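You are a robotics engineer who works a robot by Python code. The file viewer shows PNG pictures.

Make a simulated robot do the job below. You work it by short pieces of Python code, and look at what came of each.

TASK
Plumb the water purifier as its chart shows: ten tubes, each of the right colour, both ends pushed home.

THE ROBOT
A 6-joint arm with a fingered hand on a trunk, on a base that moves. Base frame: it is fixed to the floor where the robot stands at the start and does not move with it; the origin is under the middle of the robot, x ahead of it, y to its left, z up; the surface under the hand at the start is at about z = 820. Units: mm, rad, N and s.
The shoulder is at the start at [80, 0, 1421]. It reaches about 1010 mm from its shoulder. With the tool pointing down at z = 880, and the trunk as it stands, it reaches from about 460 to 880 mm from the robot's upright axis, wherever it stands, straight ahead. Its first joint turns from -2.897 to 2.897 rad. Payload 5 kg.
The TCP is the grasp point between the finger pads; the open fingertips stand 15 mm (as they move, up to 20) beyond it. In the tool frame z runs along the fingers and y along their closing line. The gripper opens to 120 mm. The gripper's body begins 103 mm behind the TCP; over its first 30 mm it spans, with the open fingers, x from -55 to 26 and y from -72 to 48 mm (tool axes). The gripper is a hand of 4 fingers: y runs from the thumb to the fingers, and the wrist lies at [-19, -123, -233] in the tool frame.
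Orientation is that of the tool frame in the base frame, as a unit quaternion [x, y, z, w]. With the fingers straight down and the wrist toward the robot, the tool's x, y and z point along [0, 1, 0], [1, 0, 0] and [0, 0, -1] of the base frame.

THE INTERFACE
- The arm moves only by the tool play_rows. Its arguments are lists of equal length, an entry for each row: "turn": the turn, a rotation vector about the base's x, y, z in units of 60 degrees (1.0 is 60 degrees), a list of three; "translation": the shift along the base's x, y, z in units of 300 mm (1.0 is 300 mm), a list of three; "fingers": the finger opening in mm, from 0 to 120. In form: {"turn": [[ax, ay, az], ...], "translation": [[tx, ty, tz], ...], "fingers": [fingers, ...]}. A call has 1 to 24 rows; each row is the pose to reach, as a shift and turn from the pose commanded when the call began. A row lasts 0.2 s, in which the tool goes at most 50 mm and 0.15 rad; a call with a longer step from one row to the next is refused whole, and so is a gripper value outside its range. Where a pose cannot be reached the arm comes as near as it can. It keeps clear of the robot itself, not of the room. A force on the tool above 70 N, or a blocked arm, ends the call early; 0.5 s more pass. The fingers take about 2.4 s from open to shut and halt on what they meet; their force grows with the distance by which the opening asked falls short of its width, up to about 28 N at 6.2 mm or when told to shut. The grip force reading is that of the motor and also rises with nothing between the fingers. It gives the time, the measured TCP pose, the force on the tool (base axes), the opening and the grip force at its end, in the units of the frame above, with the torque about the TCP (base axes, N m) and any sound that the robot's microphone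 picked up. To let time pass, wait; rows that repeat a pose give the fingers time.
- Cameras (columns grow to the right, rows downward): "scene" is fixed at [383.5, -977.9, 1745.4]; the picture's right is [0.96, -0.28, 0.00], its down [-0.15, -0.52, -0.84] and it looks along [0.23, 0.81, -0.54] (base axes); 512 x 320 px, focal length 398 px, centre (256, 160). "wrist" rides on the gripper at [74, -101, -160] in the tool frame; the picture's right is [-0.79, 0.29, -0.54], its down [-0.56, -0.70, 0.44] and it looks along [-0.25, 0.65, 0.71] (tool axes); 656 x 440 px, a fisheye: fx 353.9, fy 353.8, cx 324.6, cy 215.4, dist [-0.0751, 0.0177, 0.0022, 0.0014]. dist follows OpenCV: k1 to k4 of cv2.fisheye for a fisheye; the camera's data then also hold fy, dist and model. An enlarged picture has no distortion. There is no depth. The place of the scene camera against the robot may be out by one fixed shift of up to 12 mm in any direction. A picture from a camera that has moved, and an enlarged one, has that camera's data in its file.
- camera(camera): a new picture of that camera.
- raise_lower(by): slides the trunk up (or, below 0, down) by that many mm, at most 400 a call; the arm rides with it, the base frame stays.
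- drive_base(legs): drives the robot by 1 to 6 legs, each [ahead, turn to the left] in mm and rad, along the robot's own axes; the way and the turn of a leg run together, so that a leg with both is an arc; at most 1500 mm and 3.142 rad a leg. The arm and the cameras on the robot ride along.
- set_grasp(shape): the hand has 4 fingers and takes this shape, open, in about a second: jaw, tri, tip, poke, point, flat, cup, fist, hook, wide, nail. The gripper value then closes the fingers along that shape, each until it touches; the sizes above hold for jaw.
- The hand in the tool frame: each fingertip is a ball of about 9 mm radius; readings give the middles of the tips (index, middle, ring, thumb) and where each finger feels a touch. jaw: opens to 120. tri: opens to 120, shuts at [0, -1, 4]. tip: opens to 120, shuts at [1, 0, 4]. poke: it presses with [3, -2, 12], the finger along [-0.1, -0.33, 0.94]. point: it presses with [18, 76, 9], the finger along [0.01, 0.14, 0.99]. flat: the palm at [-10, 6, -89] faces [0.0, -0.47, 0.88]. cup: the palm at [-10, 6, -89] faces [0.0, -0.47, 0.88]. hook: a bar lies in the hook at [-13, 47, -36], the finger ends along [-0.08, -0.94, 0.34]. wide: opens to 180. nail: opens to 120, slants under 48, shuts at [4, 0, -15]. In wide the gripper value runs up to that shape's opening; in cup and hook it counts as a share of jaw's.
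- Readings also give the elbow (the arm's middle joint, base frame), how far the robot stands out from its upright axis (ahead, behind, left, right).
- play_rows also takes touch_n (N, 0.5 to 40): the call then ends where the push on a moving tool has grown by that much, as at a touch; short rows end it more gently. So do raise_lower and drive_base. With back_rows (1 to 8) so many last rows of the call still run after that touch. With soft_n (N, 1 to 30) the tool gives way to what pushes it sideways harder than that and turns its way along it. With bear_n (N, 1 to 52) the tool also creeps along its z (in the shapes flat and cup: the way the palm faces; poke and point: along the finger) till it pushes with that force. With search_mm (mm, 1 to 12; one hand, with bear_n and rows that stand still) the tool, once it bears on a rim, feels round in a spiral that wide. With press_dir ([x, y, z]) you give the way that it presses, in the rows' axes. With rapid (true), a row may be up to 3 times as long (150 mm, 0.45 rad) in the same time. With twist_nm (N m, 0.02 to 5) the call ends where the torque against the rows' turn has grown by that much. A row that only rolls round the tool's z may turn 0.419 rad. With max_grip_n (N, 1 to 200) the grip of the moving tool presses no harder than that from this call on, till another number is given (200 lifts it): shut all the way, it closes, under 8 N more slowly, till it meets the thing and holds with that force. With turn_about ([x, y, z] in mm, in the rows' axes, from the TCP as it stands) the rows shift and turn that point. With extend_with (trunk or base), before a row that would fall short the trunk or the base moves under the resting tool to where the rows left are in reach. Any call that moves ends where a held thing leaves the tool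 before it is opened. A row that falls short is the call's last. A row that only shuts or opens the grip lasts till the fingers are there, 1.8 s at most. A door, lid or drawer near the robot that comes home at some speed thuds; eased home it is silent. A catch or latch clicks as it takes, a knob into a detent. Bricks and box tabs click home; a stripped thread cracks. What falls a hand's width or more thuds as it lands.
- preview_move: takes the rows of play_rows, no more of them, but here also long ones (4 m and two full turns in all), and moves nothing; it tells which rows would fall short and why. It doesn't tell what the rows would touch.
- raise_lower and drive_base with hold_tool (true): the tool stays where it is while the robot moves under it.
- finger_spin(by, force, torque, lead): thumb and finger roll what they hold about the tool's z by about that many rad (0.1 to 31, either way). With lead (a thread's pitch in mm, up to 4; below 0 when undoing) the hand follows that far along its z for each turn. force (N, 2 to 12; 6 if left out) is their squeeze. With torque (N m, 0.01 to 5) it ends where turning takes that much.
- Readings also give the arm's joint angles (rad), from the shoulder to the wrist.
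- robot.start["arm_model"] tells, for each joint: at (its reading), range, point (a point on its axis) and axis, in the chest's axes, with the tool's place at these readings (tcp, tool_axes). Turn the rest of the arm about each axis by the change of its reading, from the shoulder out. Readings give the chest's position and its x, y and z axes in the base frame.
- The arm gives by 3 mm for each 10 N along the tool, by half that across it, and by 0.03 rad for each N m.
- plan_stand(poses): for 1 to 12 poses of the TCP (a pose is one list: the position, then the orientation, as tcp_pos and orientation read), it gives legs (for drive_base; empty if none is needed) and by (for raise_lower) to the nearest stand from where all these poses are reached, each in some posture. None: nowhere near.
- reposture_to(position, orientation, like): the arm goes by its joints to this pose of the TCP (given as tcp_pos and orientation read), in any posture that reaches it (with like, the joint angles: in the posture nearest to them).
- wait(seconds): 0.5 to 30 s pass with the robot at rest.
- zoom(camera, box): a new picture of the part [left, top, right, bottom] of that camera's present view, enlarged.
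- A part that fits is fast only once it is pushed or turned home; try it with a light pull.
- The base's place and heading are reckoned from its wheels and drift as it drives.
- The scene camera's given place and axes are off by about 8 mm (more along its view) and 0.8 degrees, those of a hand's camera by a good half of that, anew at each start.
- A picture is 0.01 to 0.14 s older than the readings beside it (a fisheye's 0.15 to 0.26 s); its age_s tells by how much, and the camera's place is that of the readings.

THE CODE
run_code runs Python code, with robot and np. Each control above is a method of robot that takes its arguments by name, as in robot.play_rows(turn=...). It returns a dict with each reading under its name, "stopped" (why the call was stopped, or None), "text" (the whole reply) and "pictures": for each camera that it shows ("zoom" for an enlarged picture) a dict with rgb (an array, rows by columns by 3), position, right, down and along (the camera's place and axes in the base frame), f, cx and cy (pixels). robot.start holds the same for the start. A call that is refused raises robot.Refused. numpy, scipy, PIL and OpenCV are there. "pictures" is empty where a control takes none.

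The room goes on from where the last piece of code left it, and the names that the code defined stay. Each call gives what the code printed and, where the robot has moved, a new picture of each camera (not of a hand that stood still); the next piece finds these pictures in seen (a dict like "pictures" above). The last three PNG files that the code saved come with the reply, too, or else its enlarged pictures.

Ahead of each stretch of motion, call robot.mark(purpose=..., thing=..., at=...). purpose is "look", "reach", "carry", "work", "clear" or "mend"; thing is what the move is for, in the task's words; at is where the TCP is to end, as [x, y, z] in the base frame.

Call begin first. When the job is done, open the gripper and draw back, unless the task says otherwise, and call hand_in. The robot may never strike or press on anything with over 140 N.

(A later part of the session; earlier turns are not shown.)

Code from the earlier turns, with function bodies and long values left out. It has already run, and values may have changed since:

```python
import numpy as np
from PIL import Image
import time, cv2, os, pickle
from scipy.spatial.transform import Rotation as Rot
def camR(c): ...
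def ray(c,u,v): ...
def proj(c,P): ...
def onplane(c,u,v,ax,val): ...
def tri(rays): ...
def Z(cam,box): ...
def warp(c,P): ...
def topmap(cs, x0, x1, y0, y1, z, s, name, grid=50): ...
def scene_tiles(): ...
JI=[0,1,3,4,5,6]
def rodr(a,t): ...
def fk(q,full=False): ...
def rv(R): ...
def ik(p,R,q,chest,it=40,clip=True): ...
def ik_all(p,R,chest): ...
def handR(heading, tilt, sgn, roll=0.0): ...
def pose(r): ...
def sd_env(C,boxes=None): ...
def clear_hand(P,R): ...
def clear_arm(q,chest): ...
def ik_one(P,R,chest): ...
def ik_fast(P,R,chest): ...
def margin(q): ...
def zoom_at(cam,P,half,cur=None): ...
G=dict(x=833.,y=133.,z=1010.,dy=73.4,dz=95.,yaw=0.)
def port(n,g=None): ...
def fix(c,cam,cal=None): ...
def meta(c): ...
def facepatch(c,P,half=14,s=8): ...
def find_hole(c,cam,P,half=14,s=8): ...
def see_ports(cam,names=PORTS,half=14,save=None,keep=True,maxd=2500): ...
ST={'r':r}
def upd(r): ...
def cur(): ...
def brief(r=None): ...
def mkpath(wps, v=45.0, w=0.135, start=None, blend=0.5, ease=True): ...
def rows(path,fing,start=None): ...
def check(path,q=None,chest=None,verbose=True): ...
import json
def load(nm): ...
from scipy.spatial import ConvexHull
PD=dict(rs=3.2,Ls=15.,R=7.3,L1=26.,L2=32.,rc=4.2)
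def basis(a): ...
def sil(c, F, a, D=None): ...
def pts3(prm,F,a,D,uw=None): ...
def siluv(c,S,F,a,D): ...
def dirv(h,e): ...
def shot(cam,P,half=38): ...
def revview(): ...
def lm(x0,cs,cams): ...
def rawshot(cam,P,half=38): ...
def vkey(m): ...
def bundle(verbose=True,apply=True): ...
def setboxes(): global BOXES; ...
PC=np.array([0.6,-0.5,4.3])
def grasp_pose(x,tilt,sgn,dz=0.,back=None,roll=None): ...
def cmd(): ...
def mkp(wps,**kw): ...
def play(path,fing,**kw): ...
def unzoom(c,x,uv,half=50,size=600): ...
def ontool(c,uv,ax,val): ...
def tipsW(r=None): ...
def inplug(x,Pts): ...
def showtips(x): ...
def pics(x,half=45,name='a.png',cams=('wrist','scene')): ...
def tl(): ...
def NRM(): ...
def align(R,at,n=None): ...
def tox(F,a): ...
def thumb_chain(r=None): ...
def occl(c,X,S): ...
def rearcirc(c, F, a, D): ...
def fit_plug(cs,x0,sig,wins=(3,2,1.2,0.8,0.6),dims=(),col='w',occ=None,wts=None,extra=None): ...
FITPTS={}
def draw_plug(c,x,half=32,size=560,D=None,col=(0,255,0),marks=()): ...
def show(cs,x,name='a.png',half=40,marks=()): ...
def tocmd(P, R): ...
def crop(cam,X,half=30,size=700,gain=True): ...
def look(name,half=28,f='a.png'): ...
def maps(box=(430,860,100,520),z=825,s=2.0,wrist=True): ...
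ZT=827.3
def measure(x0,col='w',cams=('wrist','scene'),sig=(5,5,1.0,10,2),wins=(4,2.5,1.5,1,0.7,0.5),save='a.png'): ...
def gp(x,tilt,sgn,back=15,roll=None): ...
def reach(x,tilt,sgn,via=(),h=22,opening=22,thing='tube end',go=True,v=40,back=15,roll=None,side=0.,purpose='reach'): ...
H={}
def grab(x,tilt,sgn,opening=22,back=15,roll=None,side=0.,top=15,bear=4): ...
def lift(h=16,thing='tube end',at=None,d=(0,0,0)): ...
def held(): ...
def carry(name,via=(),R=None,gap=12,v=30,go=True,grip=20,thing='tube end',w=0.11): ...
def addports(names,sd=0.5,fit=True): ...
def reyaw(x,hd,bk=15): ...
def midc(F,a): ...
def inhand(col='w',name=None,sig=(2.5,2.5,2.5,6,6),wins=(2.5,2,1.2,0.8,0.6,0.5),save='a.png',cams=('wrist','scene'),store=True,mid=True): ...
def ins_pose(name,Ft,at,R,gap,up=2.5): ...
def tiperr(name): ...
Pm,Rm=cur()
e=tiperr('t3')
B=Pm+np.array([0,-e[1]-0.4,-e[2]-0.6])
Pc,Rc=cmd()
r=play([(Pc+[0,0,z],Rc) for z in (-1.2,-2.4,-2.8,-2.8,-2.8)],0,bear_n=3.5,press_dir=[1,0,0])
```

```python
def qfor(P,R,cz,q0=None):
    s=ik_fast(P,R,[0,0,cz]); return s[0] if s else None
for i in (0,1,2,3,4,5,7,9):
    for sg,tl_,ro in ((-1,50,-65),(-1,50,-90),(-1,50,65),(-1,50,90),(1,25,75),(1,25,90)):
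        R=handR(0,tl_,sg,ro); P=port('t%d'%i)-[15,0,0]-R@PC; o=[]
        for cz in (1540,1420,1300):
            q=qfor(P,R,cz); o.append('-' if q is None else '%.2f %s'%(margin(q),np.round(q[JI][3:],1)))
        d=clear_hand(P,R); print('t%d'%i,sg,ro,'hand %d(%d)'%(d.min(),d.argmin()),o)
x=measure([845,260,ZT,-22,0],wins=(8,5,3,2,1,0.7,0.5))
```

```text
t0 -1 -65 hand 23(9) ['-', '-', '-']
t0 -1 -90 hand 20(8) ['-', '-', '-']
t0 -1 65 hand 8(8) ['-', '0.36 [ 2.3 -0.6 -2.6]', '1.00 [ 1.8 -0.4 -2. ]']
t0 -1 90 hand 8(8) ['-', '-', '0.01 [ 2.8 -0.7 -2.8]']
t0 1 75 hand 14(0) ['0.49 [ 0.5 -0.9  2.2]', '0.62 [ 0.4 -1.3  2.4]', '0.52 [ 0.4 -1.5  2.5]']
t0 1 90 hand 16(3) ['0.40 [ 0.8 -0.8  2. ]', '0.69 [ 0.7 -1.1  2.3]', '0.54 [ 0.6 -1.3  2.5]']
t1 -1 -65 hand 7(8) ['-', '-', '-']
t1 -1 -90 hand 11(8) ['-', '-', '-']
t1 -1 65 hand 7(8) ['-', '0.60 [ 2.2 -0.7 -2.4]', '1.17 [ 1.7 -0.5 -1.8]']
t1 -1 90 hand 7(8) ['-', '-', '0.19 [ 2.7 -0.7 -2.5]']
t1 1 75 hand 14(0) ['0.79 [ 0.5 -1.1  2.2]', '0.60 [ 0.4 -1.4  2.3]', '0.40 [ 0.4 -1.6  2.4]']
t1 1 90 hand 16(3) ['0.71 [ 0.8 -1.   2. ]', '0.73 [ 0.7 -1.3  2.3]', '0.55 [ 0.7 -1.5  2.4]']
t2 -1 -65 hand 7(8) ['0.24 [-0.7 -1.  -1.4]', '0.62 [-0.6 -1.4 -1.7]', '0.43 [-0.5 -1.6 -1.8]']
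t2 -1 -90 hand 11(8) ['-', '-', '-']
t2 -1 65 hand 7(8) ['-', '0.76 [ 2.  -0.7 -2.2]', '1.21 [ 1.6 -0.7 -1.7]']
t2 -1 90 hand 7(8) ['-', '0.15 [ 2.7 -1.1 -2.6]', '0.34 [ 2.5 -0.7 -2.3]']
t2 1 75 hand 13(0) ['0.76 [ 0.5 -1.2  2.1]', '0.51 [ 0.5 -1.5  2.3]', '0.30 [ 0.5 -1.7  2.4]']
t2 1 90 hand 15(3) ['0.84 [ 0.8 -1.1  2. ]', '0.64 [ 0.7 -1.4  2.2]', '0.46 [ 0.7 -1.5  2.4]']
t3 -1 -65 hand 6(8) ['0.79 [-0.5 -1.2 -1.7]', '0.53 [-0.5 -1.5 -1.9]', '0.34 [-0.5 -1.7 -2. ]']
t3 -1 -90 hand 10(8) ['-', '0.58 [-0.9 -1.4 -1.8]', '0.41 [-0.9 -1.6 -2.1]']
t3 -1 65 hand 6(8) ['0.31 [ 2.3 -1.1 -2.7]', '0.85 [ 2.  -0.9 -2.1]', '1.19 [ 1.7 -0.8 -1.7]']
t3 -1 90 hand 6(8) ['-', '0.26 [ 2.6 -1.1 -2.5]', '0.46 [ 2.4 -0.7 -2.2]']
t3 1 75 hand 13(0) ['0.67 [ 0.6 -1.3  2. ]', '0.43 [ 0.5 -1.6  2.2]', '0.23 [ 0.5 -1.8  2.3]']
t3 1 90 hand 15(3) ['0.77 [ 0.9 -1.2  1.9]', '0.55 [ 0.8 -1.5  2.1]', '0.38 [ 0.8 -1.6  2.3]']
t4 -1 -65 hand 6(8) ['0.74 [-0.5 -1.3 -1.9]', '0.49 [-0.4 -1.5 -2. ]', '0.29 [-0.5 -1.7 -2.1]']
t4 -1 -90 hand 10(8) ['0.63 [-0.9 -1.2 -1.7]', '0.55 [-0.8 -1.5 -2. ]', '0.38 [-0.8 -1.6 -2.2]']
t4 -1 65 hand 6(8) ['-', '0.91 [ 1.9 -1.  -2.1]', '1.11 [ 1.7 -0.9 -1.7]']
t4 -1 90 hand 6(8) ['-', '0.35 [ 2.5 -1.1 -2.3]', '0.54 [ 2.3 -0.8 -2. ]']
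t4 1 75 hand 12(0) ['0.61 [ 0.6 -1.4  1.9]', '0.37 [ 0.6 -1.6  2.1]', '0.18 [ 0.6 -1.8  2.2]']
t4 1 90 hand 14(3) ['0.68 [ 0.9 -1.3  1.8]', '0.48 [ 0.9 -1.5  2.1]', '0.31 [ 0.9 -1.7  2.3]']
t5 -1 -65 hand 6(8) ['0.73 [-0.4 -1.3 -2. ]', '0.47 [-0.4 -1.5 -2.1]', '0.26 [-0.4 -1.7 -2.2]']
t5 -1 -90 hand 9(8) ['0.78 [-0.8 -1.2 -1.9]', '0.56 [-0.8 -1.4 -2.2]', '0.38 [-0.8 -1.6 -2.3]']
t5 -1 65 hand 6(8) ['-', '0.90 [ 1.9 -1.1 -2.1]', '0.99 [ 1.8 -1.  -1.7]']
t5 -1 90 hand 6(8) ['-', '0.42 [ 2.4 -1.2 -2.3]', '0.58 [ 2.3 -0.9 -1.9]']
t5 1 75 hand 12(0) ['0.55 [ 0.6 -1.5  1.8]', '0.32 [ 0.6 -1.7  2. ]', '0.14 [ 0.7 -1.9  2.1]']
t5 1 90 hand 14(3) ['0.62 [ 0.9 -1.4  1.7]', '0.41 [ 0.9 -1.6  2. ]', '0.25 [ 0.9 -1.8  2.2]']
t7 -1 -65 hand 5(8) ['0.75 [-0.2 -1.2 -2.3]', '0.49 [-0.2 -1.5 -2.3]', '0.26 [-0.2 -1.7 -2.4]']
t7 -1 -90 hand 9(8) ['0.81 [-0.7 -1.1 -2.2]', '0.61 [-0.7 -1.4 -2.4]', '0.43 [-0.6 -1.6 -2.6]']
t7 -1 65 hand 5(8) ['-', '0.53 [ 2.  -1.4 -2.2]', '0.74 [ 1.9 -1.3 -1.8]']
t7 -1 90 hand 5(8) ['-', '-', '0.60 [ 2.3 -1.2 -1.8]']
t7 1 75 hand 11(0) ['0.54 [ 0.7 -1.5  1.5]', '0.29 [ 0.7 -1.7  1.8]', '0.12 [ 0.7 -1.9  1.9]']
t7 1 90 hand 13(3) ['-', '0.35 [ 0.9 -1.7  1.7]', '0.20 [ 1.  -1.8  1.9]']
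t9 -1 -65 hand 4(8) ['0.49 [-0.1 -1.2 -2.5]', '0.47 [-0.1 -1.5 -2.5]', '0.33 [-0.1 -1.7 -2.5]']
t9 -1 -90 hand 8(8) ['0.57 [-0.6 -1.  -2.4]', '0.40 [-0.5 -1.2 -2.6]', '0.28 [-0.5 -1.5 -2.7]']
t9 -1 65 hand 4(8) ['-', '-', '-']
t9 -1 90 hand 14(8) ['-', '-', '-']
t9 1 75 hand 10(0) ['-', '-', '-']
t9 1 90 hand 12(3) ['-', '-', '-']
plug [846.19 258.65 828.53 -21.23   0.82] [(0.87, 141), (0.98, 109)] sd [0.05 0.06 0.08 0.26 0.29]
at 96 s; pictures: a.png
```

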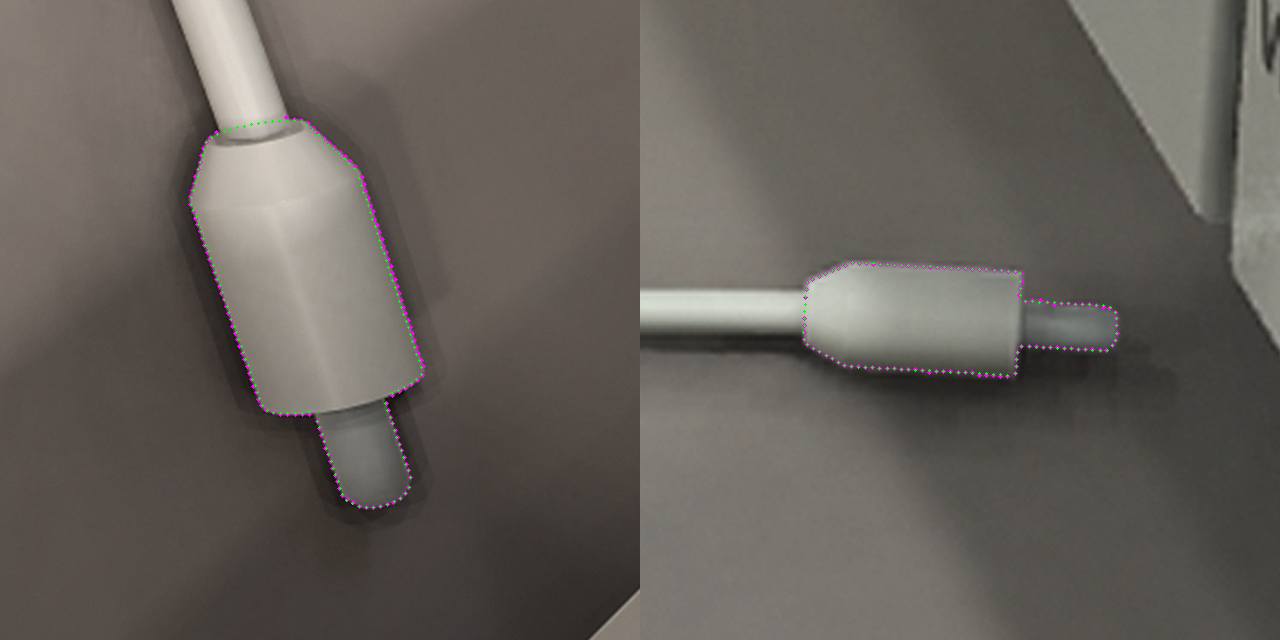

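```python
PH=np.linspace(0,2*np.pi,48,endpoint=False)
def ring(s,r): return np.c_[np.full(48,s),r*np.cos(PH),r*np.sin(PH)]
def frame(a): u,w=basis(a); return np.array([a,u,w])
def silf(c,F,a,rear):
    D=PD; B=frame(a); parts=[np.r_[ring(0,D['R']),ring(-D['L1'],D['R']),ring(-D['L2'],D['rc'])],np.r_[ring(0,D['rs']),ring(D['Ls']-1.2,D['rs']),ring(D['Ls'],D['rs']-1)]]
    k=c['f']/((F-c['position'])@c['along']); uvs=[proj(c,F+L@B) for L in parts]; hs=[ConvexHull(u) for u in uvs]; Ls=[];Ns=[];Ks=[]
    for j in (0,1):
        v=np.r_[hs[j].vertices,hs[j].vertices[0]]; e=np.diff(uvs[j][v],axis=0); l=np.linalg.norm(e,axis=1); S=np.r_[0,np.cumsum(l)]
        s=np.arange(0,S[-1],k); i=np.clip(np.searchsorted(S,s,'right')-1,0,len(l)-1); t=((s-S[i])/l[i])[:,None]
        L=parts[j][v[i]]*(1-t)+parts[j][v[i+1]]*t; p=uvs[j][v[i]]+e[i]*t; n=np.c_[e[i,1],-e[i,0]]/l[i][:,None]
        q=hs[1-j].equations; m=(p@q[:,:2].T+q[:,2]).max(1)>0.4*k; Ls.append(L[m]);Ns.append(n[m]);Ks.append(np.full(m.sum(),j))
    if rear and k>4 and (F-D['L2']*a-c['position'])@a>0.25*np.linalg.norm(F-c['position']):
        L=ring(-D['L2'],D['rc'])[::2]; uv=proj(c,F+L@B); m=uv.mean(0); tb=proj(c,F-(D['L2']+8)*a)[0]-m
        t=np.roll(uv,-1,0)-np.roll(uv,1,0); n=np.c_[t[:,1],-t[:,0]]; n/=np.linalg.norm(n,axis=1)[:,None]; n*=np.sign(((uv-m)*n).sum(1))[:,None]
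        g=n@tb<-0.2*np.linalg.norm(tb); Ls.append(L[g]);Ns.append(n[g]);Ks.append(np.full(g.sum(),2))
    return np.vstack(Ls),np.vstack(Ns),np.concatenate(Ks),k
def fit_plug(cs,x0,sig,wins=(3,2,1.2,0.8,0.6),col='w',occ=None,extra=None,hide_stem=False):
    x0=np.array(x0,float); x=x0.copy(); sig=np.array(sig,float); ims=[]
    for c in cs:
        if 'lab' not in c:
            L=cv2.GaussianBlur(cv2.cvtColor(c['rgb'].astype(np.float32)/255,cv2.COLOR_RGB2LAB),(0,0),1.0); L[...,0]*=2.55; c['lab']=L
        ims.append(c['lab'])
    for win in wins:
        F,a=x[:3],dirv(x[3],x[4]); data=[]
        for c,im in zip(cs,ims):
            L,N,part,k=silf(c,F,a,win<2.1); X=F+L@frame(a); uv=proj(c,X)
            ts=np.arange(-win*k-2,win*k+2.1,0.5); Q=(uv[:,None]+ts[None,:,None]*N[:,None]).astype(np.float32)
            pr=cv2.remap(im,Q[...,0],Q[...,1],cv2.INTER_LINEAR,borderMode=cv2.BORDER_REPLICATE)
            dd=pr[:,:-4]-pr[:,4:]; tt=ts[2:-2]; gl=np.maximum(dd[...,0],-0.35*dd[...,0])
            gs={'w':gl,'r':2*(0.85*dd[...,1]+0.5*dd[...,2]),'b':-2.5*dd[...,2]}[col]
            g=np.where((part==0)[:,None],gs,np.where((part==1)[:,None],gl,-dd[...,0]))
            i=(g*np.exp(-0.5*(tt/(1.2*win*k))**2)).argmax(1); st=g[np.arange(len(i)),i]
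            wt=np.clip((st-2.)/6,0,1)*(i>0)*(i<len(tt)-1); Hh,W=im.shape[:2]; vis=(uv[:,0]>2)&(uv[:,0]<W-3)&(uv[:,1]>2)&(uv[:,1]<Hh-3)
            if occ is not None: vis&=~occl(c,X,occ)
            if hide_stem: vis&=(part!=1)
            data.append((c,L,uv+tt[i][:,None]*N,N,wt*vis,k,vis))
        W_=np.concatenate([d[4] for d in data])/0.25; sc=max(win/1.5,0.7)
        def res(x):
            F,a=x[:3],dirv(x[3],x[4]); B=frame(a)
            return np.r_[np.concatenate([((proj(c,F+L@B)-T)*N).sum(1)/k for c,L,T,N,wt,k,vis in data])*W_,(x-x0)/sig,extra(F,a) if extra else []]
        r0=res(x); J=np.array([(res(x+1e-3*e)-r0)/1e-3 for e in np.eye(5)]).T; dx=np.zeros(5); n=len(W_)
        for it in range(12):
            rr=r0+J@dx; w=np.ones(len(rr)); w[:n]=1/(1+(rr[:n]/(sc*(3 if it<2 else 1)))**2); A=J.T@(J*w[:,None]); dx=-np.linalg.solve(A,J.T@(w*r0))
        x=x+dx
    F,a=x[:3],dirv(x[3],x[4]); q=[]; FITPTS.clear()
    for c,L,T,N,wt,k,vis in data:
        e=np.abs(((proj(c,F+L@frame(a))-T)*N).sum(1)/k); q.append((round(float(((e<0.3)&(wt>0.2))[vis].mean()),2) if vis.any() else 0,int(vis.sum()))); FITPTS[id(c)]=T[wt>0.2]
    return x,q,np.sqrt(np.diag(np.linalg.inv(A)))
def meta(c): return {k:v for k,v in c.items() if k not in('rgb','lab')}
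def shot(cam,P,half=38):
    pc=ST['r'].get('pictures',{}).get(cam) if cam=='wrist' else robot.start['pictures']['scene']
    c0=fix(pc or robot.camera(camera=cam)['pictures'][cam],cam)
    hw=max(30 if cam=='scene' else 25,c0['f']*half/np.linalg.norm(np.array(P)-c0['position']))
    return fix(zoom_at(cam,P,hw,c0),cam)
t0=time.time(); cs=[shot(k,x[:3]) for k in ('wrist','scene')]; t1=time.time()
print(fit_plug(cs,x+[1.5,-1.5,1,4,-4],(2.5,2.5,2.5,6,6),wins=(2.5,2,1.2,0.8,0.6,0.5),occ=thumb_chain()),t1-t0,time.time()-t1, list(ST['r']['pictures']))
LOG=[]
def inhand(col='w',name=None,sig=(2.5,2.5,2.5,6,6),wins=(3,2.5,2,1.2,0.8,0.6,0.5),cams=('wrist','scene'),store=True):
    Ft,at=H['Ft'],H['at']; P,R=cur(); x0=tox(P+R@Ft,R@at); cs=[shot(k,P+R@(Ft-4*at),36) for k in cams]; m=tipsW().mean(0)
    def ex(F,a):
        v=m-F; v=v-(v@a)*a; return [(v@R[:,1])/0.5]
    x,q,sd=fit_plug(cs,x0,sig,wins=wins,col=col,occ=thumb_chain(),extra=ex); a=dirv(x[3],x[4]); F=x[:3]
    if store: H['Ft'],H['at']=R.T@(F-P),R.T@a
    d=m-F; off=d-(d@a)*a; up=np.cross(a,R[:,1]); up*=np.sign(-up@R[:,2])
    print('held',x,q,'moved',x-x0,'pinch %.1f behind, %.1f above axis, tilt %.0f'%(-d@a,off@up,np.degrees(np.arcsin((R.T@a)[2]))),('tip-port',F+PD['Ls']*a-port(name)) if name else '')
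    LOG.append((cs,x,name,dict(FITPTS))); return x,q
def showlog(n=2,f='a.png',size=520):
    rowsI=[]
    for cs,x,name,fp in LOG[-n:]:
        FITPTS.clear(); FITPTS.update(fp); rowsI.append(np.hstack([draw_plug(c,x,half=36,size=size,marks=[port(name)] if name else ()) for c in cs]))
    w=max(r.shape[1] for r in rowsI); Image.fromarray(np.vstack([np.pad(r,((0,0),(0,w-r.shape[1]),(0,0))) for r in rowsI])).save(f); del LOG[:-3]
def aim(name,gaps,turn=False,bias=(0,0,0),**kw):
    # rows that bring the stem tip to these gaps on the port's axis, from the measured pose
    Pm,Rm=cur(); Pc,Rc=cmd(); tip=H['Ft']+PD['Ls']*H['at']; Rn=align(Rm,H['at'],dirv(np.degrees(G['yaw']),1.5)) if turn else Rm
    e0=Pm+Rm@tip-port(name); p=[]; n=len(gaps)
    for i,g in enumerate(gaps):
        s=min(1,(i+1)/max(1,n-1)) if turn else 1.; dR=Rot.from_rotvec(s*rv(Rn@Rm.T)).as_matrix()
        lat=(e0-(e0@NRM())*NRM())*(1-s)
        Pn=port(name)+bias+lat-NRM()*g-dR@Rm@tip; p.append((Pc+Pn-Pm,dR@Rc))
    return play(p,0,**kw)
def feed(name,col):
    if not held(): print('NOT HELD'); return False
    x,q=inhand(col,name)
    big=max(abs(x[3]-np.degrees(G['yaw'])),abs(x[4]-1.5))>7
    r=aim(name,(9,7.5,6,6) if big else (7.5,5.5,5.5),turn=True); print(' aim',tiperr(name),r['stopped'])
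    if r['stopped']: return False
    if big: x,q=inhand(col,name)
    r=aim(name,(3.5,2,2)); print(' aim',tiperr(name),r['stopped'])
    if r['stopped']: return False
    r=aim(name,(0.5,-1,-2.5,-4,-5.5,-7,-8.5),touch_n=3.5); e=tiperr(name); print(' feed',e,r['wrist_force'],r['stopped'] and r['stopped'][:40],'t',r['time']); tl()
    return e[0]>2.2 and held()
def push(name,to=25.):
    Pc,Rc=cmd(); e=tiperr(name); F=np.array(ST['r']['wrist_force']); d0=e[0]+max(0,-F[0])*0.45; L=to-d0; n=int(np.ceil(L/3.5))
    r=play([(Pc+NRM()*L*(k+1)/n,Rc) for k in range(n)]+[(Pc+NRM()*L,Rc)]*2,0); e=tiperr(name); F=np.array(r.get('mean force') or r['wrist_force'])
    print(' push',e,'F',F,r['stopped'],[l for l in r['text'].split('\n') if 'heard' in l]); tl(); return e[0],-F[0]
```

```text
(array([846.2 , 258.63, 828.6 , -21.35,   0.96]), [(0.88, 114), (0.98, 110)], array([0.05, 0.06, 0.08, 0.27, 0.3 ])) 2.3747403621673584 0.1079094409942627 []
at 96 s; pictures: 484_zoom.png, 485_zoom.png
```

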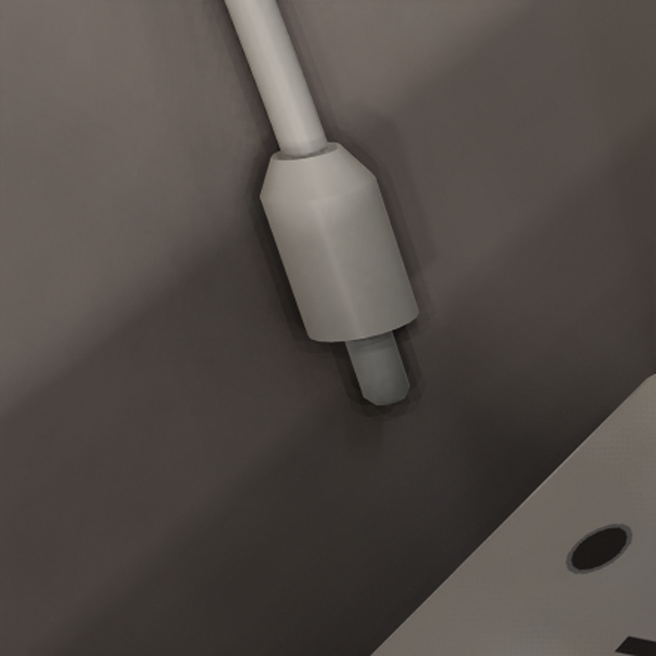

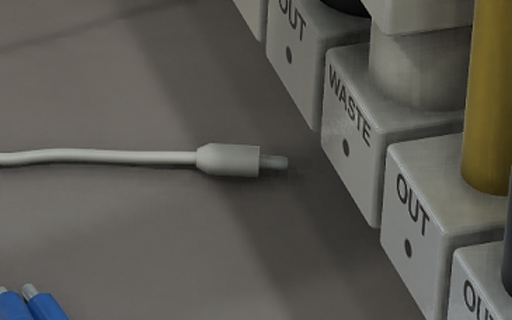

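```python
_w=robot.start['pictures']['wrist']; _P,_R=pose(robot.start); WCT=(_R.T@(np.array(_w['position'])-_P),_R.T@camR(_w))
def wcam(P=None,R=None):
    if P is None: P,R=cur()
    c=dict(_w); c['position']=P+R@WCT[0]; c['right'],c['down'],c['along']=(R@WCT[1]).T; return c
def shot(cam,P,half=38):
    c0=fix(wcam() if cam=='wrist' else robot.start['pictures']['scene'],cam)
    hw=max(30 if cam=='scene' else 25,c0['f']*half/np.linalg.norm(np.array(P)-c0['position']))
    return fix(zoom_at(cam,P,hw,c0),cam)
def carry(name,via=(),R=None,gap=10,v=34,go=True,grip=24,thing='tube end',w=0.13,lead=18):
    Pi,Ri=ins_pose(name,H['Ft'],H['at'],R if R is not None else cur()[1],gap,up=1.5)
    p=mkp(list(via)+[(Pi-NRM()*lead,Ri),(Pi,Ri,0.5)],v=v,w=w); ck=check(p)
    if go and ck['ok']:
        robot.mark(purpose='carry',thing=thing,at=Pi.round().tolist())
        r=play(p+p[-1:]*2,0,max_grip_n=grip); print(' carried',r['time'],r['stopped'],tiperr(name)); tl(); return not r['stopped']
    return False
xg=reyaw(x,-13,16); xg[4]=0; xg[2]=827.8
reach(xg,54,-1,via=[(np.array([782,235,1080.]),handR(-3,50,-1,2)),(np.array([795,264,900.]),handR(-13,54,-1,2))],back=16,opening=24,h=18,thing='dropped white tube end',purpose='mend')
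ok=grab(xg,54,-1,back=16,opening=24,top=11)
if ok:
    lift(thing='white tube end to CARBON IN',d=(-10,0,0))
    ok=carry('t3',via=[(np.array([788,255,885.]),handR(-13,54,-1,-12)),(np.array([780,243,990.]),handR(-8,54,-1,-52))],R=handR(0,54,-1,-65),thing='white tube end to CARBON IN')
if ok:
    robot.mark(purpose='work',thing='white tube end into CARBON IN',at=(cmd()[0]+[24,0,0]).round().tolist())
    ok=feed('t3','w')
    if ok: print(push('t3'))
    showlog()
look('t3',f='b.png')
```

```text
rows 10 bad [] margin 0.72 jump 0.18 |q6|min 0.35 hand 5 (8, 8) arm 122 qend [-0.32  0.55  0.84  0.59 -0.35 -1.79]
t 98.8 stop None tcp [829.5, 264.3, 846.3] F [-0.6, -0.4, -0.1] T [0.02, 0.01, 0.01] gap 25.2 grip 0.1 q [-0.32  0.56  0.83  0.6  -0.34 -1.8 ] chest 1420.3
    fingertips: [[2.0, 21.3, 5.5], [-12.3, -4.1, -54.9], [-33.7, -8.1, -65.2], [-0.1, -22.3, 3.5]]
    joints allow a turn about the tool's z of: [0.175, -1.047]
  tips (fwd,left,up) [-14.38  20.9   14.33 -14.8  -22.77  15.85] touch [None, None]
down stopped in row 6: [828.9, 264.9, 833.2] [1.3, 0.1, 2.0]
  tips (fwd,left,up) [-16.16  20.81   2.08 -15.31 -22.54   3.1 ] touch [None, array([ -8.54, -26.27,  -6.43])]
  tips (fwd,left,up) [-16.33  17.85   0.96 -16.66 -12.91   1.9 ] touch [array([-12.6 ,  15.05,  -4.42]), array([-15.66,  -5.73,  -0.03])]
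   idx [1.7, 15.5, 4.7] thb [0.2, -15.2, 3.2] touch [3.8, 12.5, 10.8] [1.4, -8.1, 5.3] gap 12.2 grip 4.9
tip distance 30.8
   idx [2.8, 14.7, 4.9] thb [0.2, -15.2, 3.2] touch [2.6, 7.0, 4.9] [1.3, -8.2, 5.3] gap 11.2 grip 4.2
rows 14 bad [] margin 0.51 jump 0.23 |q6|min 0.41 hand 19 (0, 8) arm 131 qend [-0.53  0.76  1.3  -0.5  -1.48 -1.94]
 carried 107.0 stopped in row 16: the held thing left the tool; the commanded pose is now the measured one [-9.57 -1.58 -1.14]
   idx [2.5, 7.5, 6.0] thb [-0.1, -8.7, 4.0] touch None None gap 0.0 grip 11.6
at 107 s; pictures: scene, wrist, b.png
```

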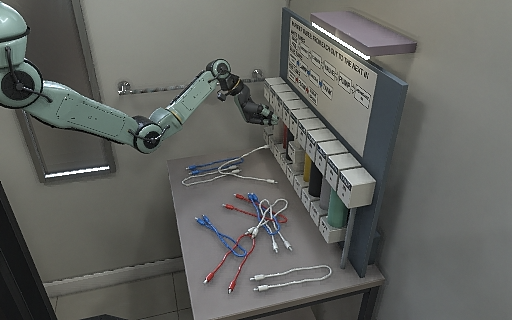

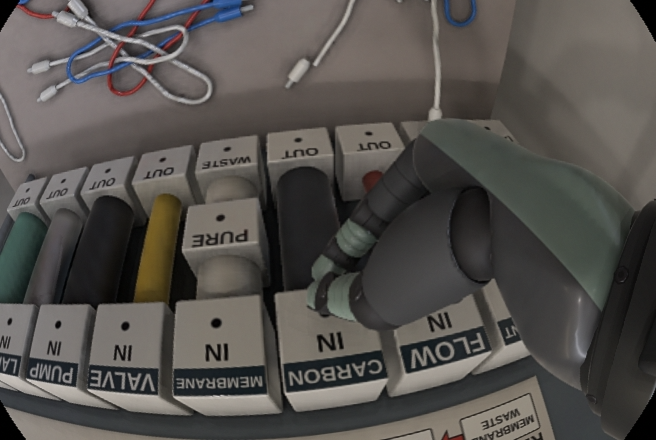

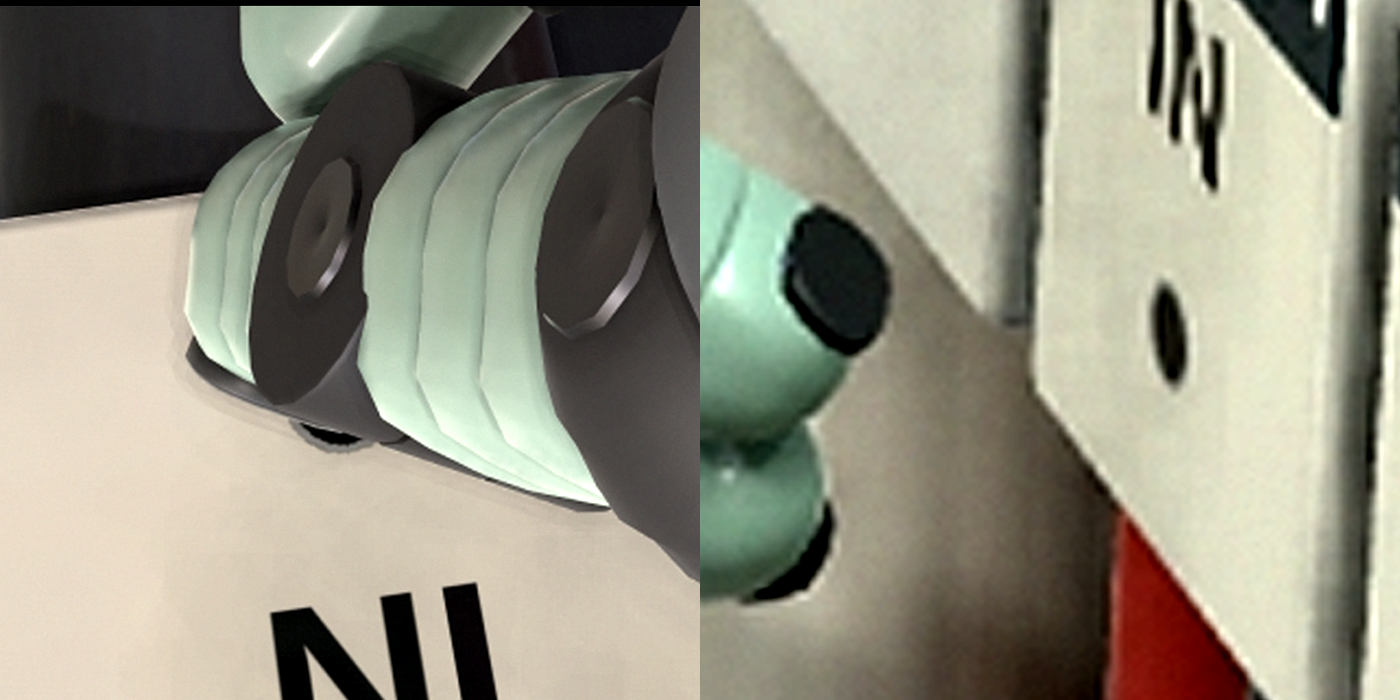

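```python
print(ST['r']['text'][-400:])
from scipy.interpolate import splprep, splev
class Rod:
    # chain from plug A (segment 0) to plug B (last segment); frames' x axis runs along the tube
    def __init__(s,pts,n=22,EI=1000.,w=0.31e-3,wp=0.05):
        pts=np.array(pts,float); tck,u=splprep(pts.T,s=0); uu=np.linspace(0,1,600); C=np.array(splev(uu,tck)).T
        S=np.r_[0,np.cumsum(np.linalg.norm(np.diff(C,axis=0),axis=1))]; s.L=S[-1]; X=np.array([np.interp(np.linspace(0,S[-1],n+1),S,C[:,j]) for j in range(2)]).T
        d=np.diff(X,axis=0); ang=np.unwrap(np.arctan2(d[:,1],d[:,0])); ang=np.r_[ang[0],ang,ang[-1]]
        s.l=np.r_[29.7,np.linalg.norm(d,axis=1),29.7]; s.rest=Rot.from_rotvec(np.c_[np.zeros((n+1,2)),np.diff(ang)]); s.th=Rot.identity(n+1)
        s.k=EI/(s.L/n); s.W=np.r_[wp,w*s.l[1:-1],wp]; s.rad=np.r_[7.3,np.full(n,3.2),7.3]
    def fk(s):
        M=(s.rest*s.th).as_matrix(); Rs=[s.R0]
        for m in M: Rs.append(Rs[-1]@m)
        Rs=np.array(Rs); X=s.F0+np.r_[np.zeros((1,3)),np.cumsum(Rs[:,:,0]*s.l[:,None],0)]; return X,Rs
    def solve(s,F0,R0,end=None,it=150,damp=0.6):
        s.F0=np.array(F0,float); s.R0=R0; n=len(s.l)-1
        for _ in range(it):
            X,Rs=s.fk(); Jn=X[1:-1]; mid=(X[:-1]+X[1:])/2
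            def jac(P,m):
                J=np.zeros((3,n,3)); v=P-Jn[:m]; J[0,:m,1]=v[:,2];J[0,:m,2]=-v[:,1];J[1,:m,0]=-v[:,2];J[1,:m,2]=v[:,0];J[2,:m,0]=v[:,1];J[2,:m,1]=-v[:,0]; return J.reshape(3,-1)
            tq=s.k*np.einsum('nij,nj->ni',Rs[1:],s.th.as_rotvec()); g=tq.ravel().copy(); Hs=np.eye(3*n)*s.k*(1+damp)
            for i in range(1,n+1):
                J=jac(mid[i],i); g+=s.W[i]*J[2]; pen=820+s.rad[i]-mid[i,2]; Hs+=J.T@J*s.W[i]/150
                if pen>0: g-=0.05*pen*J[2]; Hs+=0.05*np.outer(J[2],J[2])
            if end is not None:
                J=jac(X[-1],n); e=X[-1]-end[0]; e*=min(1,15/np.linalg.norm(e)); g+=1.0*J.T@e; Hs+=1.0*J.T@J
                Jr=np.tile(np.eye(3),n); er=rv(Rs[-1]@end[1].T); er*=min(1,0.2/max(np.linalg.norm(er),1e-9)); g+=3e3*Jr.T@er; Hs+=3e3*Jr.T@Jr
            d=-np.linalg.solve(Hs,g).reshape(n,3); m=np.abs(np.cumsum(d,0)).max(); d*=min(1,0.15/m)
            s.th=s.th*Rot.from_rotvec(np.einsum('nji,nj->ni',Rs[1:],d))
            if m<2e-4: break
        s.X,s.Rs=s.fk(); s.tq=s.k*np.einsum('nij,nj->ni',s.Rs[1:],s.th.as_rotvec()); return s.X
def RA(h,e=0,roll=0):  # frame of a first end whose stem points along heading h
    return Rot.from_euler('ZYX',[h,-e,roll],degrees=True).as_matrix()@np.diag([-1.,-1,1])
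def RB(h,e=0,roll=0): return Rot.from_euler('ZYX',[h,-e,roll],degrees=True).as_matrix()
WL12=[(755,263),(725,261),(700,258),(660,257),(620,259),(595,261),(566,255),(552,238),(557,221),(577,214),(620,214),(660,212),(690,221),(725,227),(757,232)]
def overlay(c,Xs,col=(255,0,0)):
    im=c['rgb'].copy()
    for X in Xs:
        for u in proj(c,X): cv2.circle(im,(int(round(u[0])),int(round(u[1]))),1,col,-1)
    return im
zs=[f[:-5] for f in sorted(os.listdir('pics')) if f.endswith('zoom.json')]
big=[(z,load(z)) for z in zs if abs(json.load(open('pics/%s.json'%z))['f']-1062.8)<3]; print([z for z,_ in big])
ims=[]
for EI in (500,1000,2000):
    rod=Rod(WL12,EI=EI); rod.solve(port('b1'),RA(0.5,3)); A=rod.X.copy()
    for t in np.linspace(0.1,1,10):
        X=rod.solve(port('b1'),RA(0.5,3),end=(A[-1]*(1-t)+t*np.array([807.8,232.8,1076.9]),RB(-10,7)),it=30 if t<1 else 200)
    print(EI,'L',rod.L,'free end',A[-1],'held moment',rod.tq[-1],'b1 moment',rod.tq[0])
    ims.append(np.hstack([overlay(fix(big[0][1],'scene'),[A]),overlay(fix(big[-1][1],'scene'),[X])]))
Image.fromarray(np.vstack(ims)).resize((1536,1440)).save('a.png')
```

```text
nts allow a turn about the tool's z of: [1.571, -0.873]
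trunk travel left (down, up): [-700.0, 140.0]
robot x, y, heading: [0.0, -2.3, -0.003]
stands out: [824.0, 296.0, 374.0, 338.0]
chest position: [0.7, 0.2, 1420.0]
chest axes: [[1.0, 0.0, -0.0002], [0.0, 1.0, -0.0001], [0.0002, 0.0001, 1.0]]
heard: thud
stopped in row 16: the held thing left the tool; the commanded pose is now the measured one
['002_zoom', '007_zoom', '015_zoom', '391_zoom', '443_zoom', '450_zoom']
500 L 435.68049563249974 free end [864.18 344.84 826.88] held moment [1.56 7.47 0.94] b1 moment [-1.47  0.48  3.74]
1000 L 435.68049563249974 free end [862.05 338.71 826.54] held moment [ 2.75 11.46  3.33] b1 moment [-2.41  4.03  6.21]
2000 L 435.68049563249974 free end [860.1  336.98 826.11] held moment [ 5.12 18.99  8.36] b1 moment [-4.13 11.55 10.72]
at 107 s; pictures: a.png
```

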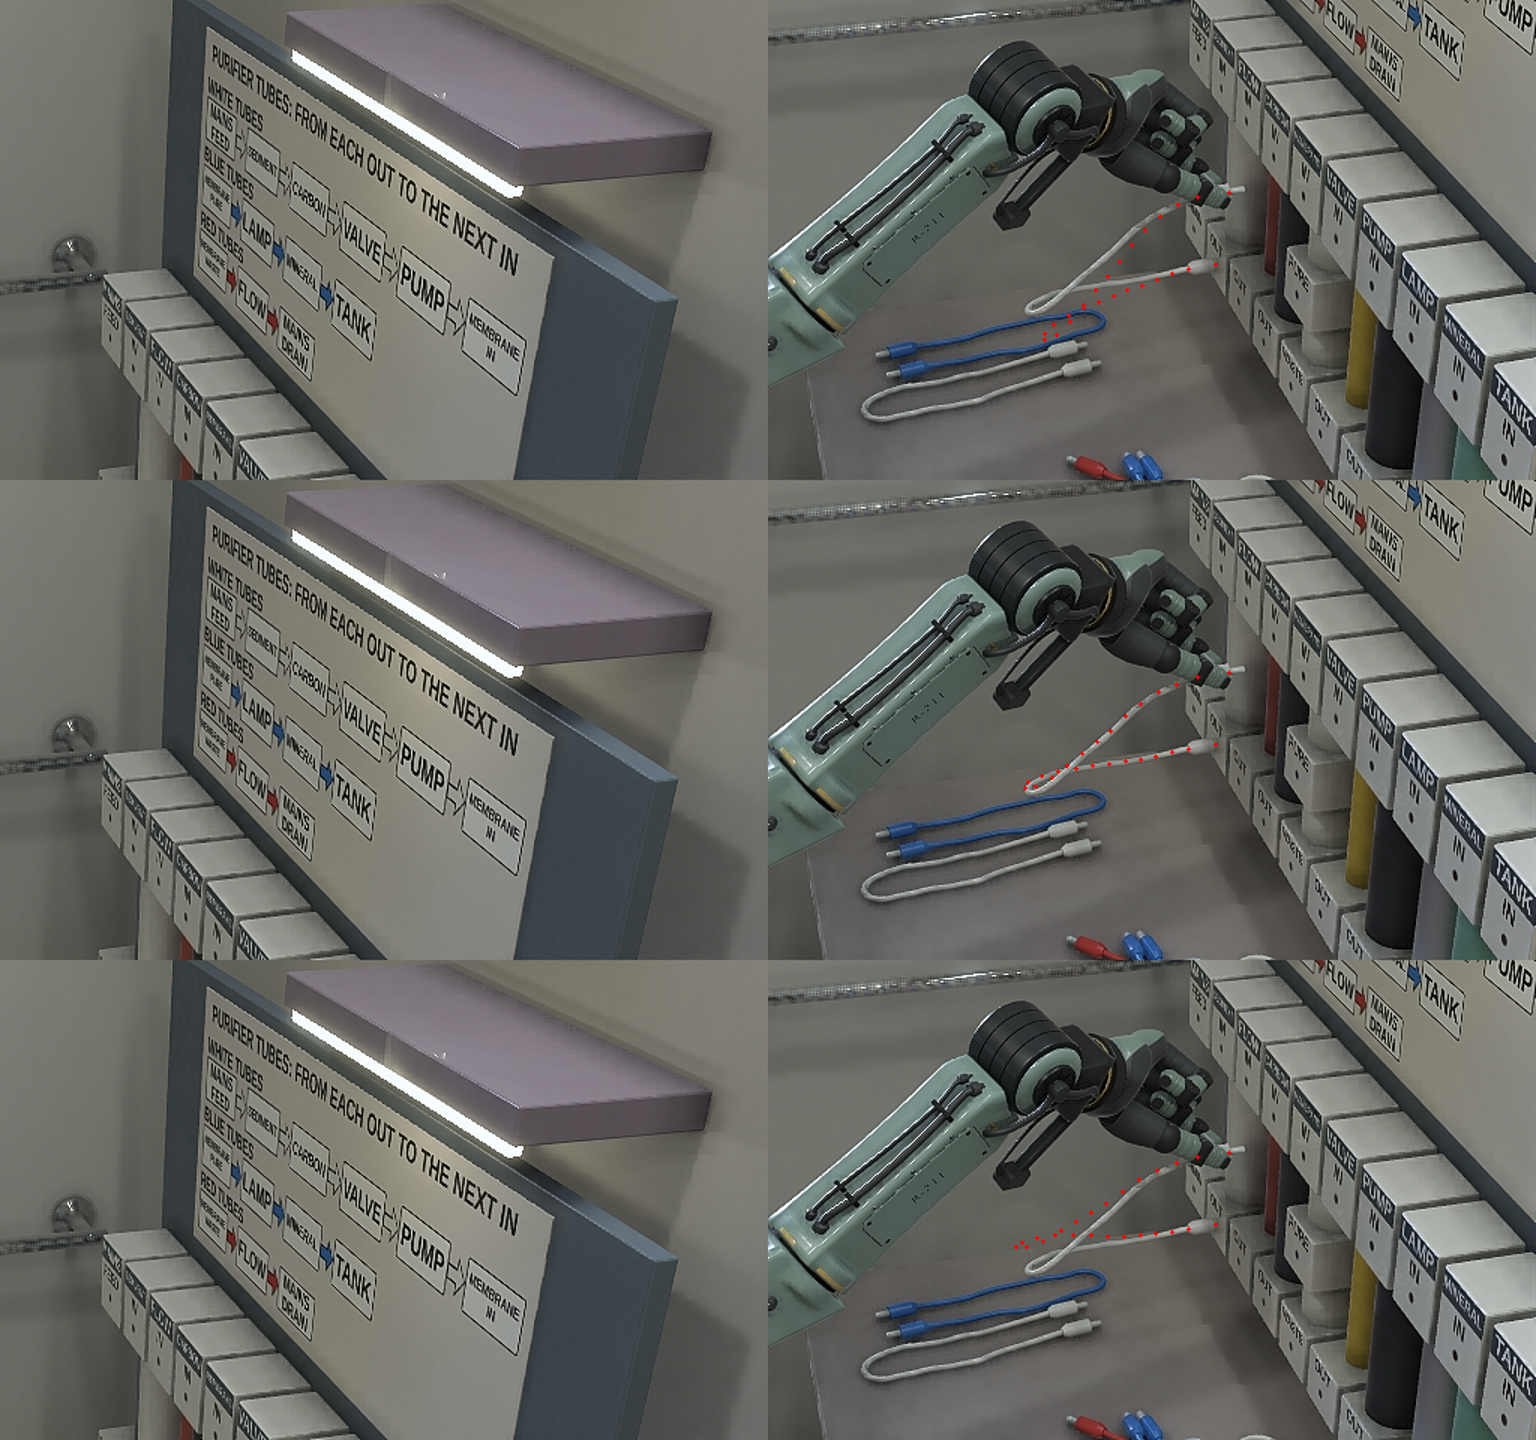

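```python
addports(['t4','t5','t6','t7','m4','b2','b3','b4','b5','b6','b7'],sd=0.6)
maps(box=(560,900,100,480),z=827,s=2.0)
```

```text
{'t4': array([-0.69, -1.02]), 't5': array([-0.66, -1.12]), 't6': array([-0.72, -1.21]), 't7': array([-0.94, -1.34]), 'm4': array([-0.72, -1.18]), 'b2': array([-0.66, -1.18]), 'b3': array([-0.69, -1.33]), 'b4': array([-0.76, -1.62]), 'b5': array([-0.92, -1.78]), 'b6': array([-1.19, -2.02]), 'b7': array([-1.57, -2.26])}
{'x': 847.0893, 'y': 148.2363, 'z': 1010.1199, 'dy': 76.9921, 'dz': 99.9845, 'yaw': 0.0041} [-3.9   4.48 -5.72]
at 108 s; pictures: map.png
```

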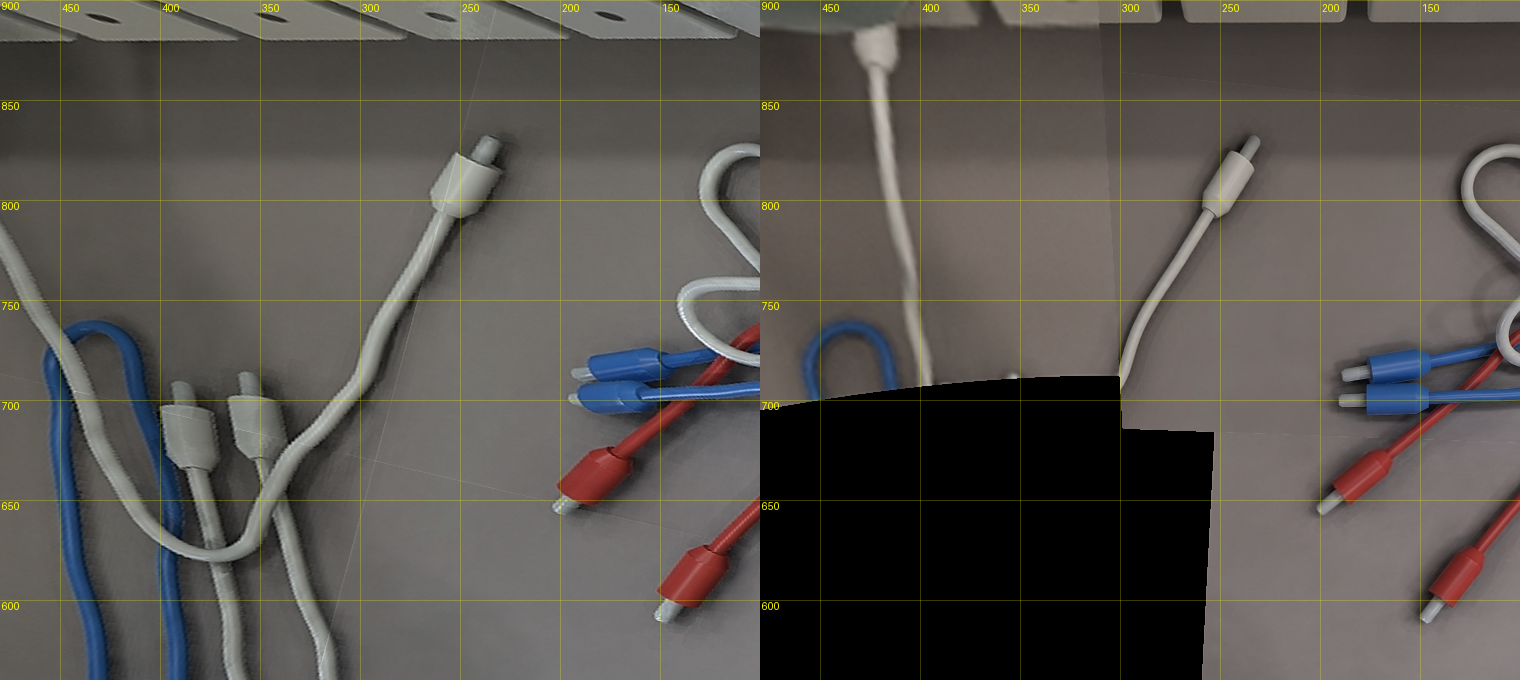

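```python
x=measure([820,239,ZT,-33,0],save=None); xg=reyaw(x,-28,15); xg[4]=0; xg[2]=827.6
reach(xg,52,-1,via=[(np.array([780,230,1090.]),handR(-3,52,-1,-55)),(np.array([785,243,900.]),handR(-25,52,-1,-3))],opening=24,h=18,thing='dropped white tube end',purpose='mend')
ok=grab(xg,52,-1,opening=24,top=11)
if ok:
    lift(thing='white tube end to CARBON IN',d=(-8,0,0))
    p=mkp([(np.array([785,243,885.]),handR(-22,52,-1,-15)),(np.array([785,236,1000.]),handR(-10,52,-1,-62))],v=30,w=0.13); check(p)
    r=play(p+p[-1:],0,max_grip_n=12); print(r['time'],r['stopped']); tl()
    if held(): inhand(); showlog(1)
```

```text
plug [818.89 239.45 827.95 -32.61   0.65] [(0.95, 120), (0.96, 106)] sd [0.05 0.05 0.07 0.18 0.22]
rows 13 bad [] margin 0.49 jump 0.17 |q6|min 0.40 hand 20 (11, 8) arm 128 qend [-0.4   0.48  0.99 -0.25 -0.4  -0.81]
t 110.6 stop None tcp [802.5, 249.1, 847.4] F [-0.2, 0.3, -0.2] T [0.0, 0.01, -0.02] gap 23.6 grip 0.1 q [-0.4   0.48  0.98 -0.25 -0.4  -0.81] chest 1420.0
    fingertips: [[0.6, 21.1, 5.0], [-11.3, -3.9, -56.1], [-33.0, -8.5, -65.6], [-0.3, -22.2, 3.5]]
    joints allow a turn about the tool's z of: [0.0, -1.222]
  tips (fwd,left,up) [-15.43  20.81  16.84 -16.22 -22.52  17.2 ] touch [None, None]
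down stopped in row 6: [804.2, 248.6, 833.7] [0.1, 0.9, 2.1]
  tips (fwd,left,up) [-13.76  21.18   3.21 -14.25 -22.16   3.95] touch [None, array([ -6.76, -25.31,  -6.98])]
  tips (fwd,left,up) [-14.67  11.85   1.84 -15.42 -11.03   3.91] touch [array([-11.41,  12.83,  -3.51]), array([-15.21,  -5.  ,   3.06])]
   idx [2.1, 11.5, 5.0] thb [0.3, -11.3, 2.7] touch [4.3, 12.3, 10.9] [1.0, -5.3, 3.5] gap 8.4 grip 5.4
tip distance 23.0
at 114 s; pictures: scene, wrist, 526_zoom.png, 527_zoom.png
```

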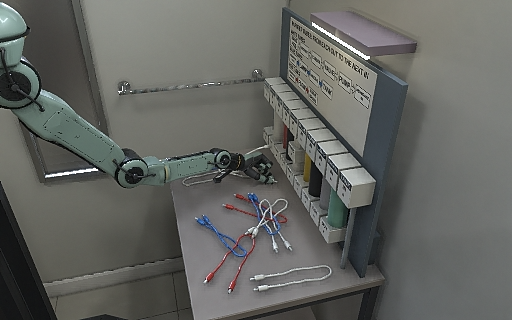

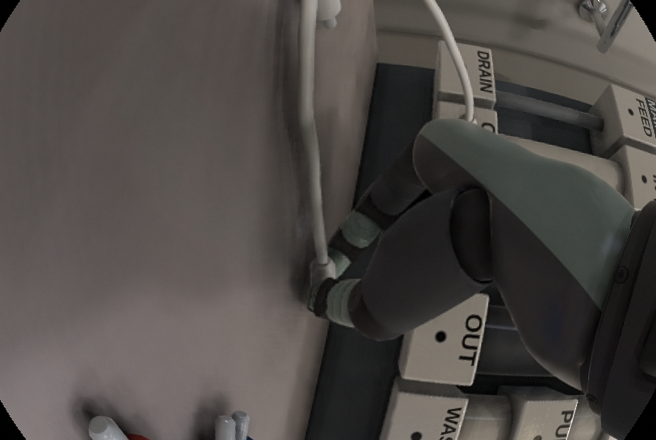

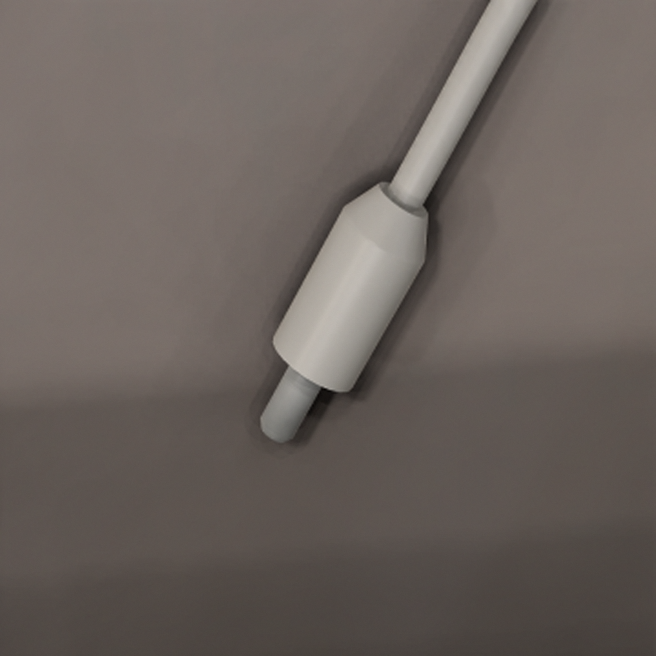

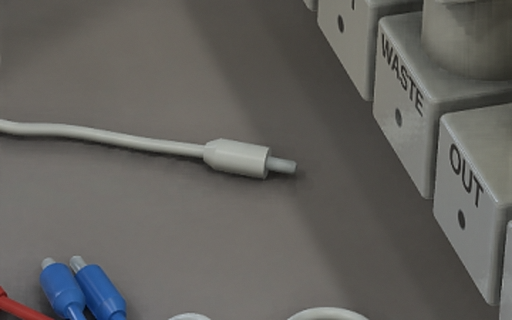

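```python
ims=[crop('wrist',np.array(xg[:3])-15*dirv(xg[3],0),25,500)]
for k in range(2):
    upd(robot.wait(seconds=0.5)); tl(); ims.append(crop('wrist',np.array(xg[:3])-15*dirv(xg[3],0),25,500))
Image.fromarray(np.hstack(ims)).save('a.png')
```

```text
idx [2.1, 11.5, 5.0] thb [0.3, -11.3, 2.7] touch [4.4, 12.2, 11.4] [0.8, -5.7, 4.4] gap 8.5 grip 5.4
   idx [2.1, 11.5, 5.0] thb [0.3, -11.3, 2.7] touch [4.5, 12.1, 11.1] [0.9, -6.2, 4.6] gap 8.5 grip 5.2
at 115 s; pictures: scene, wrist, a.png
```

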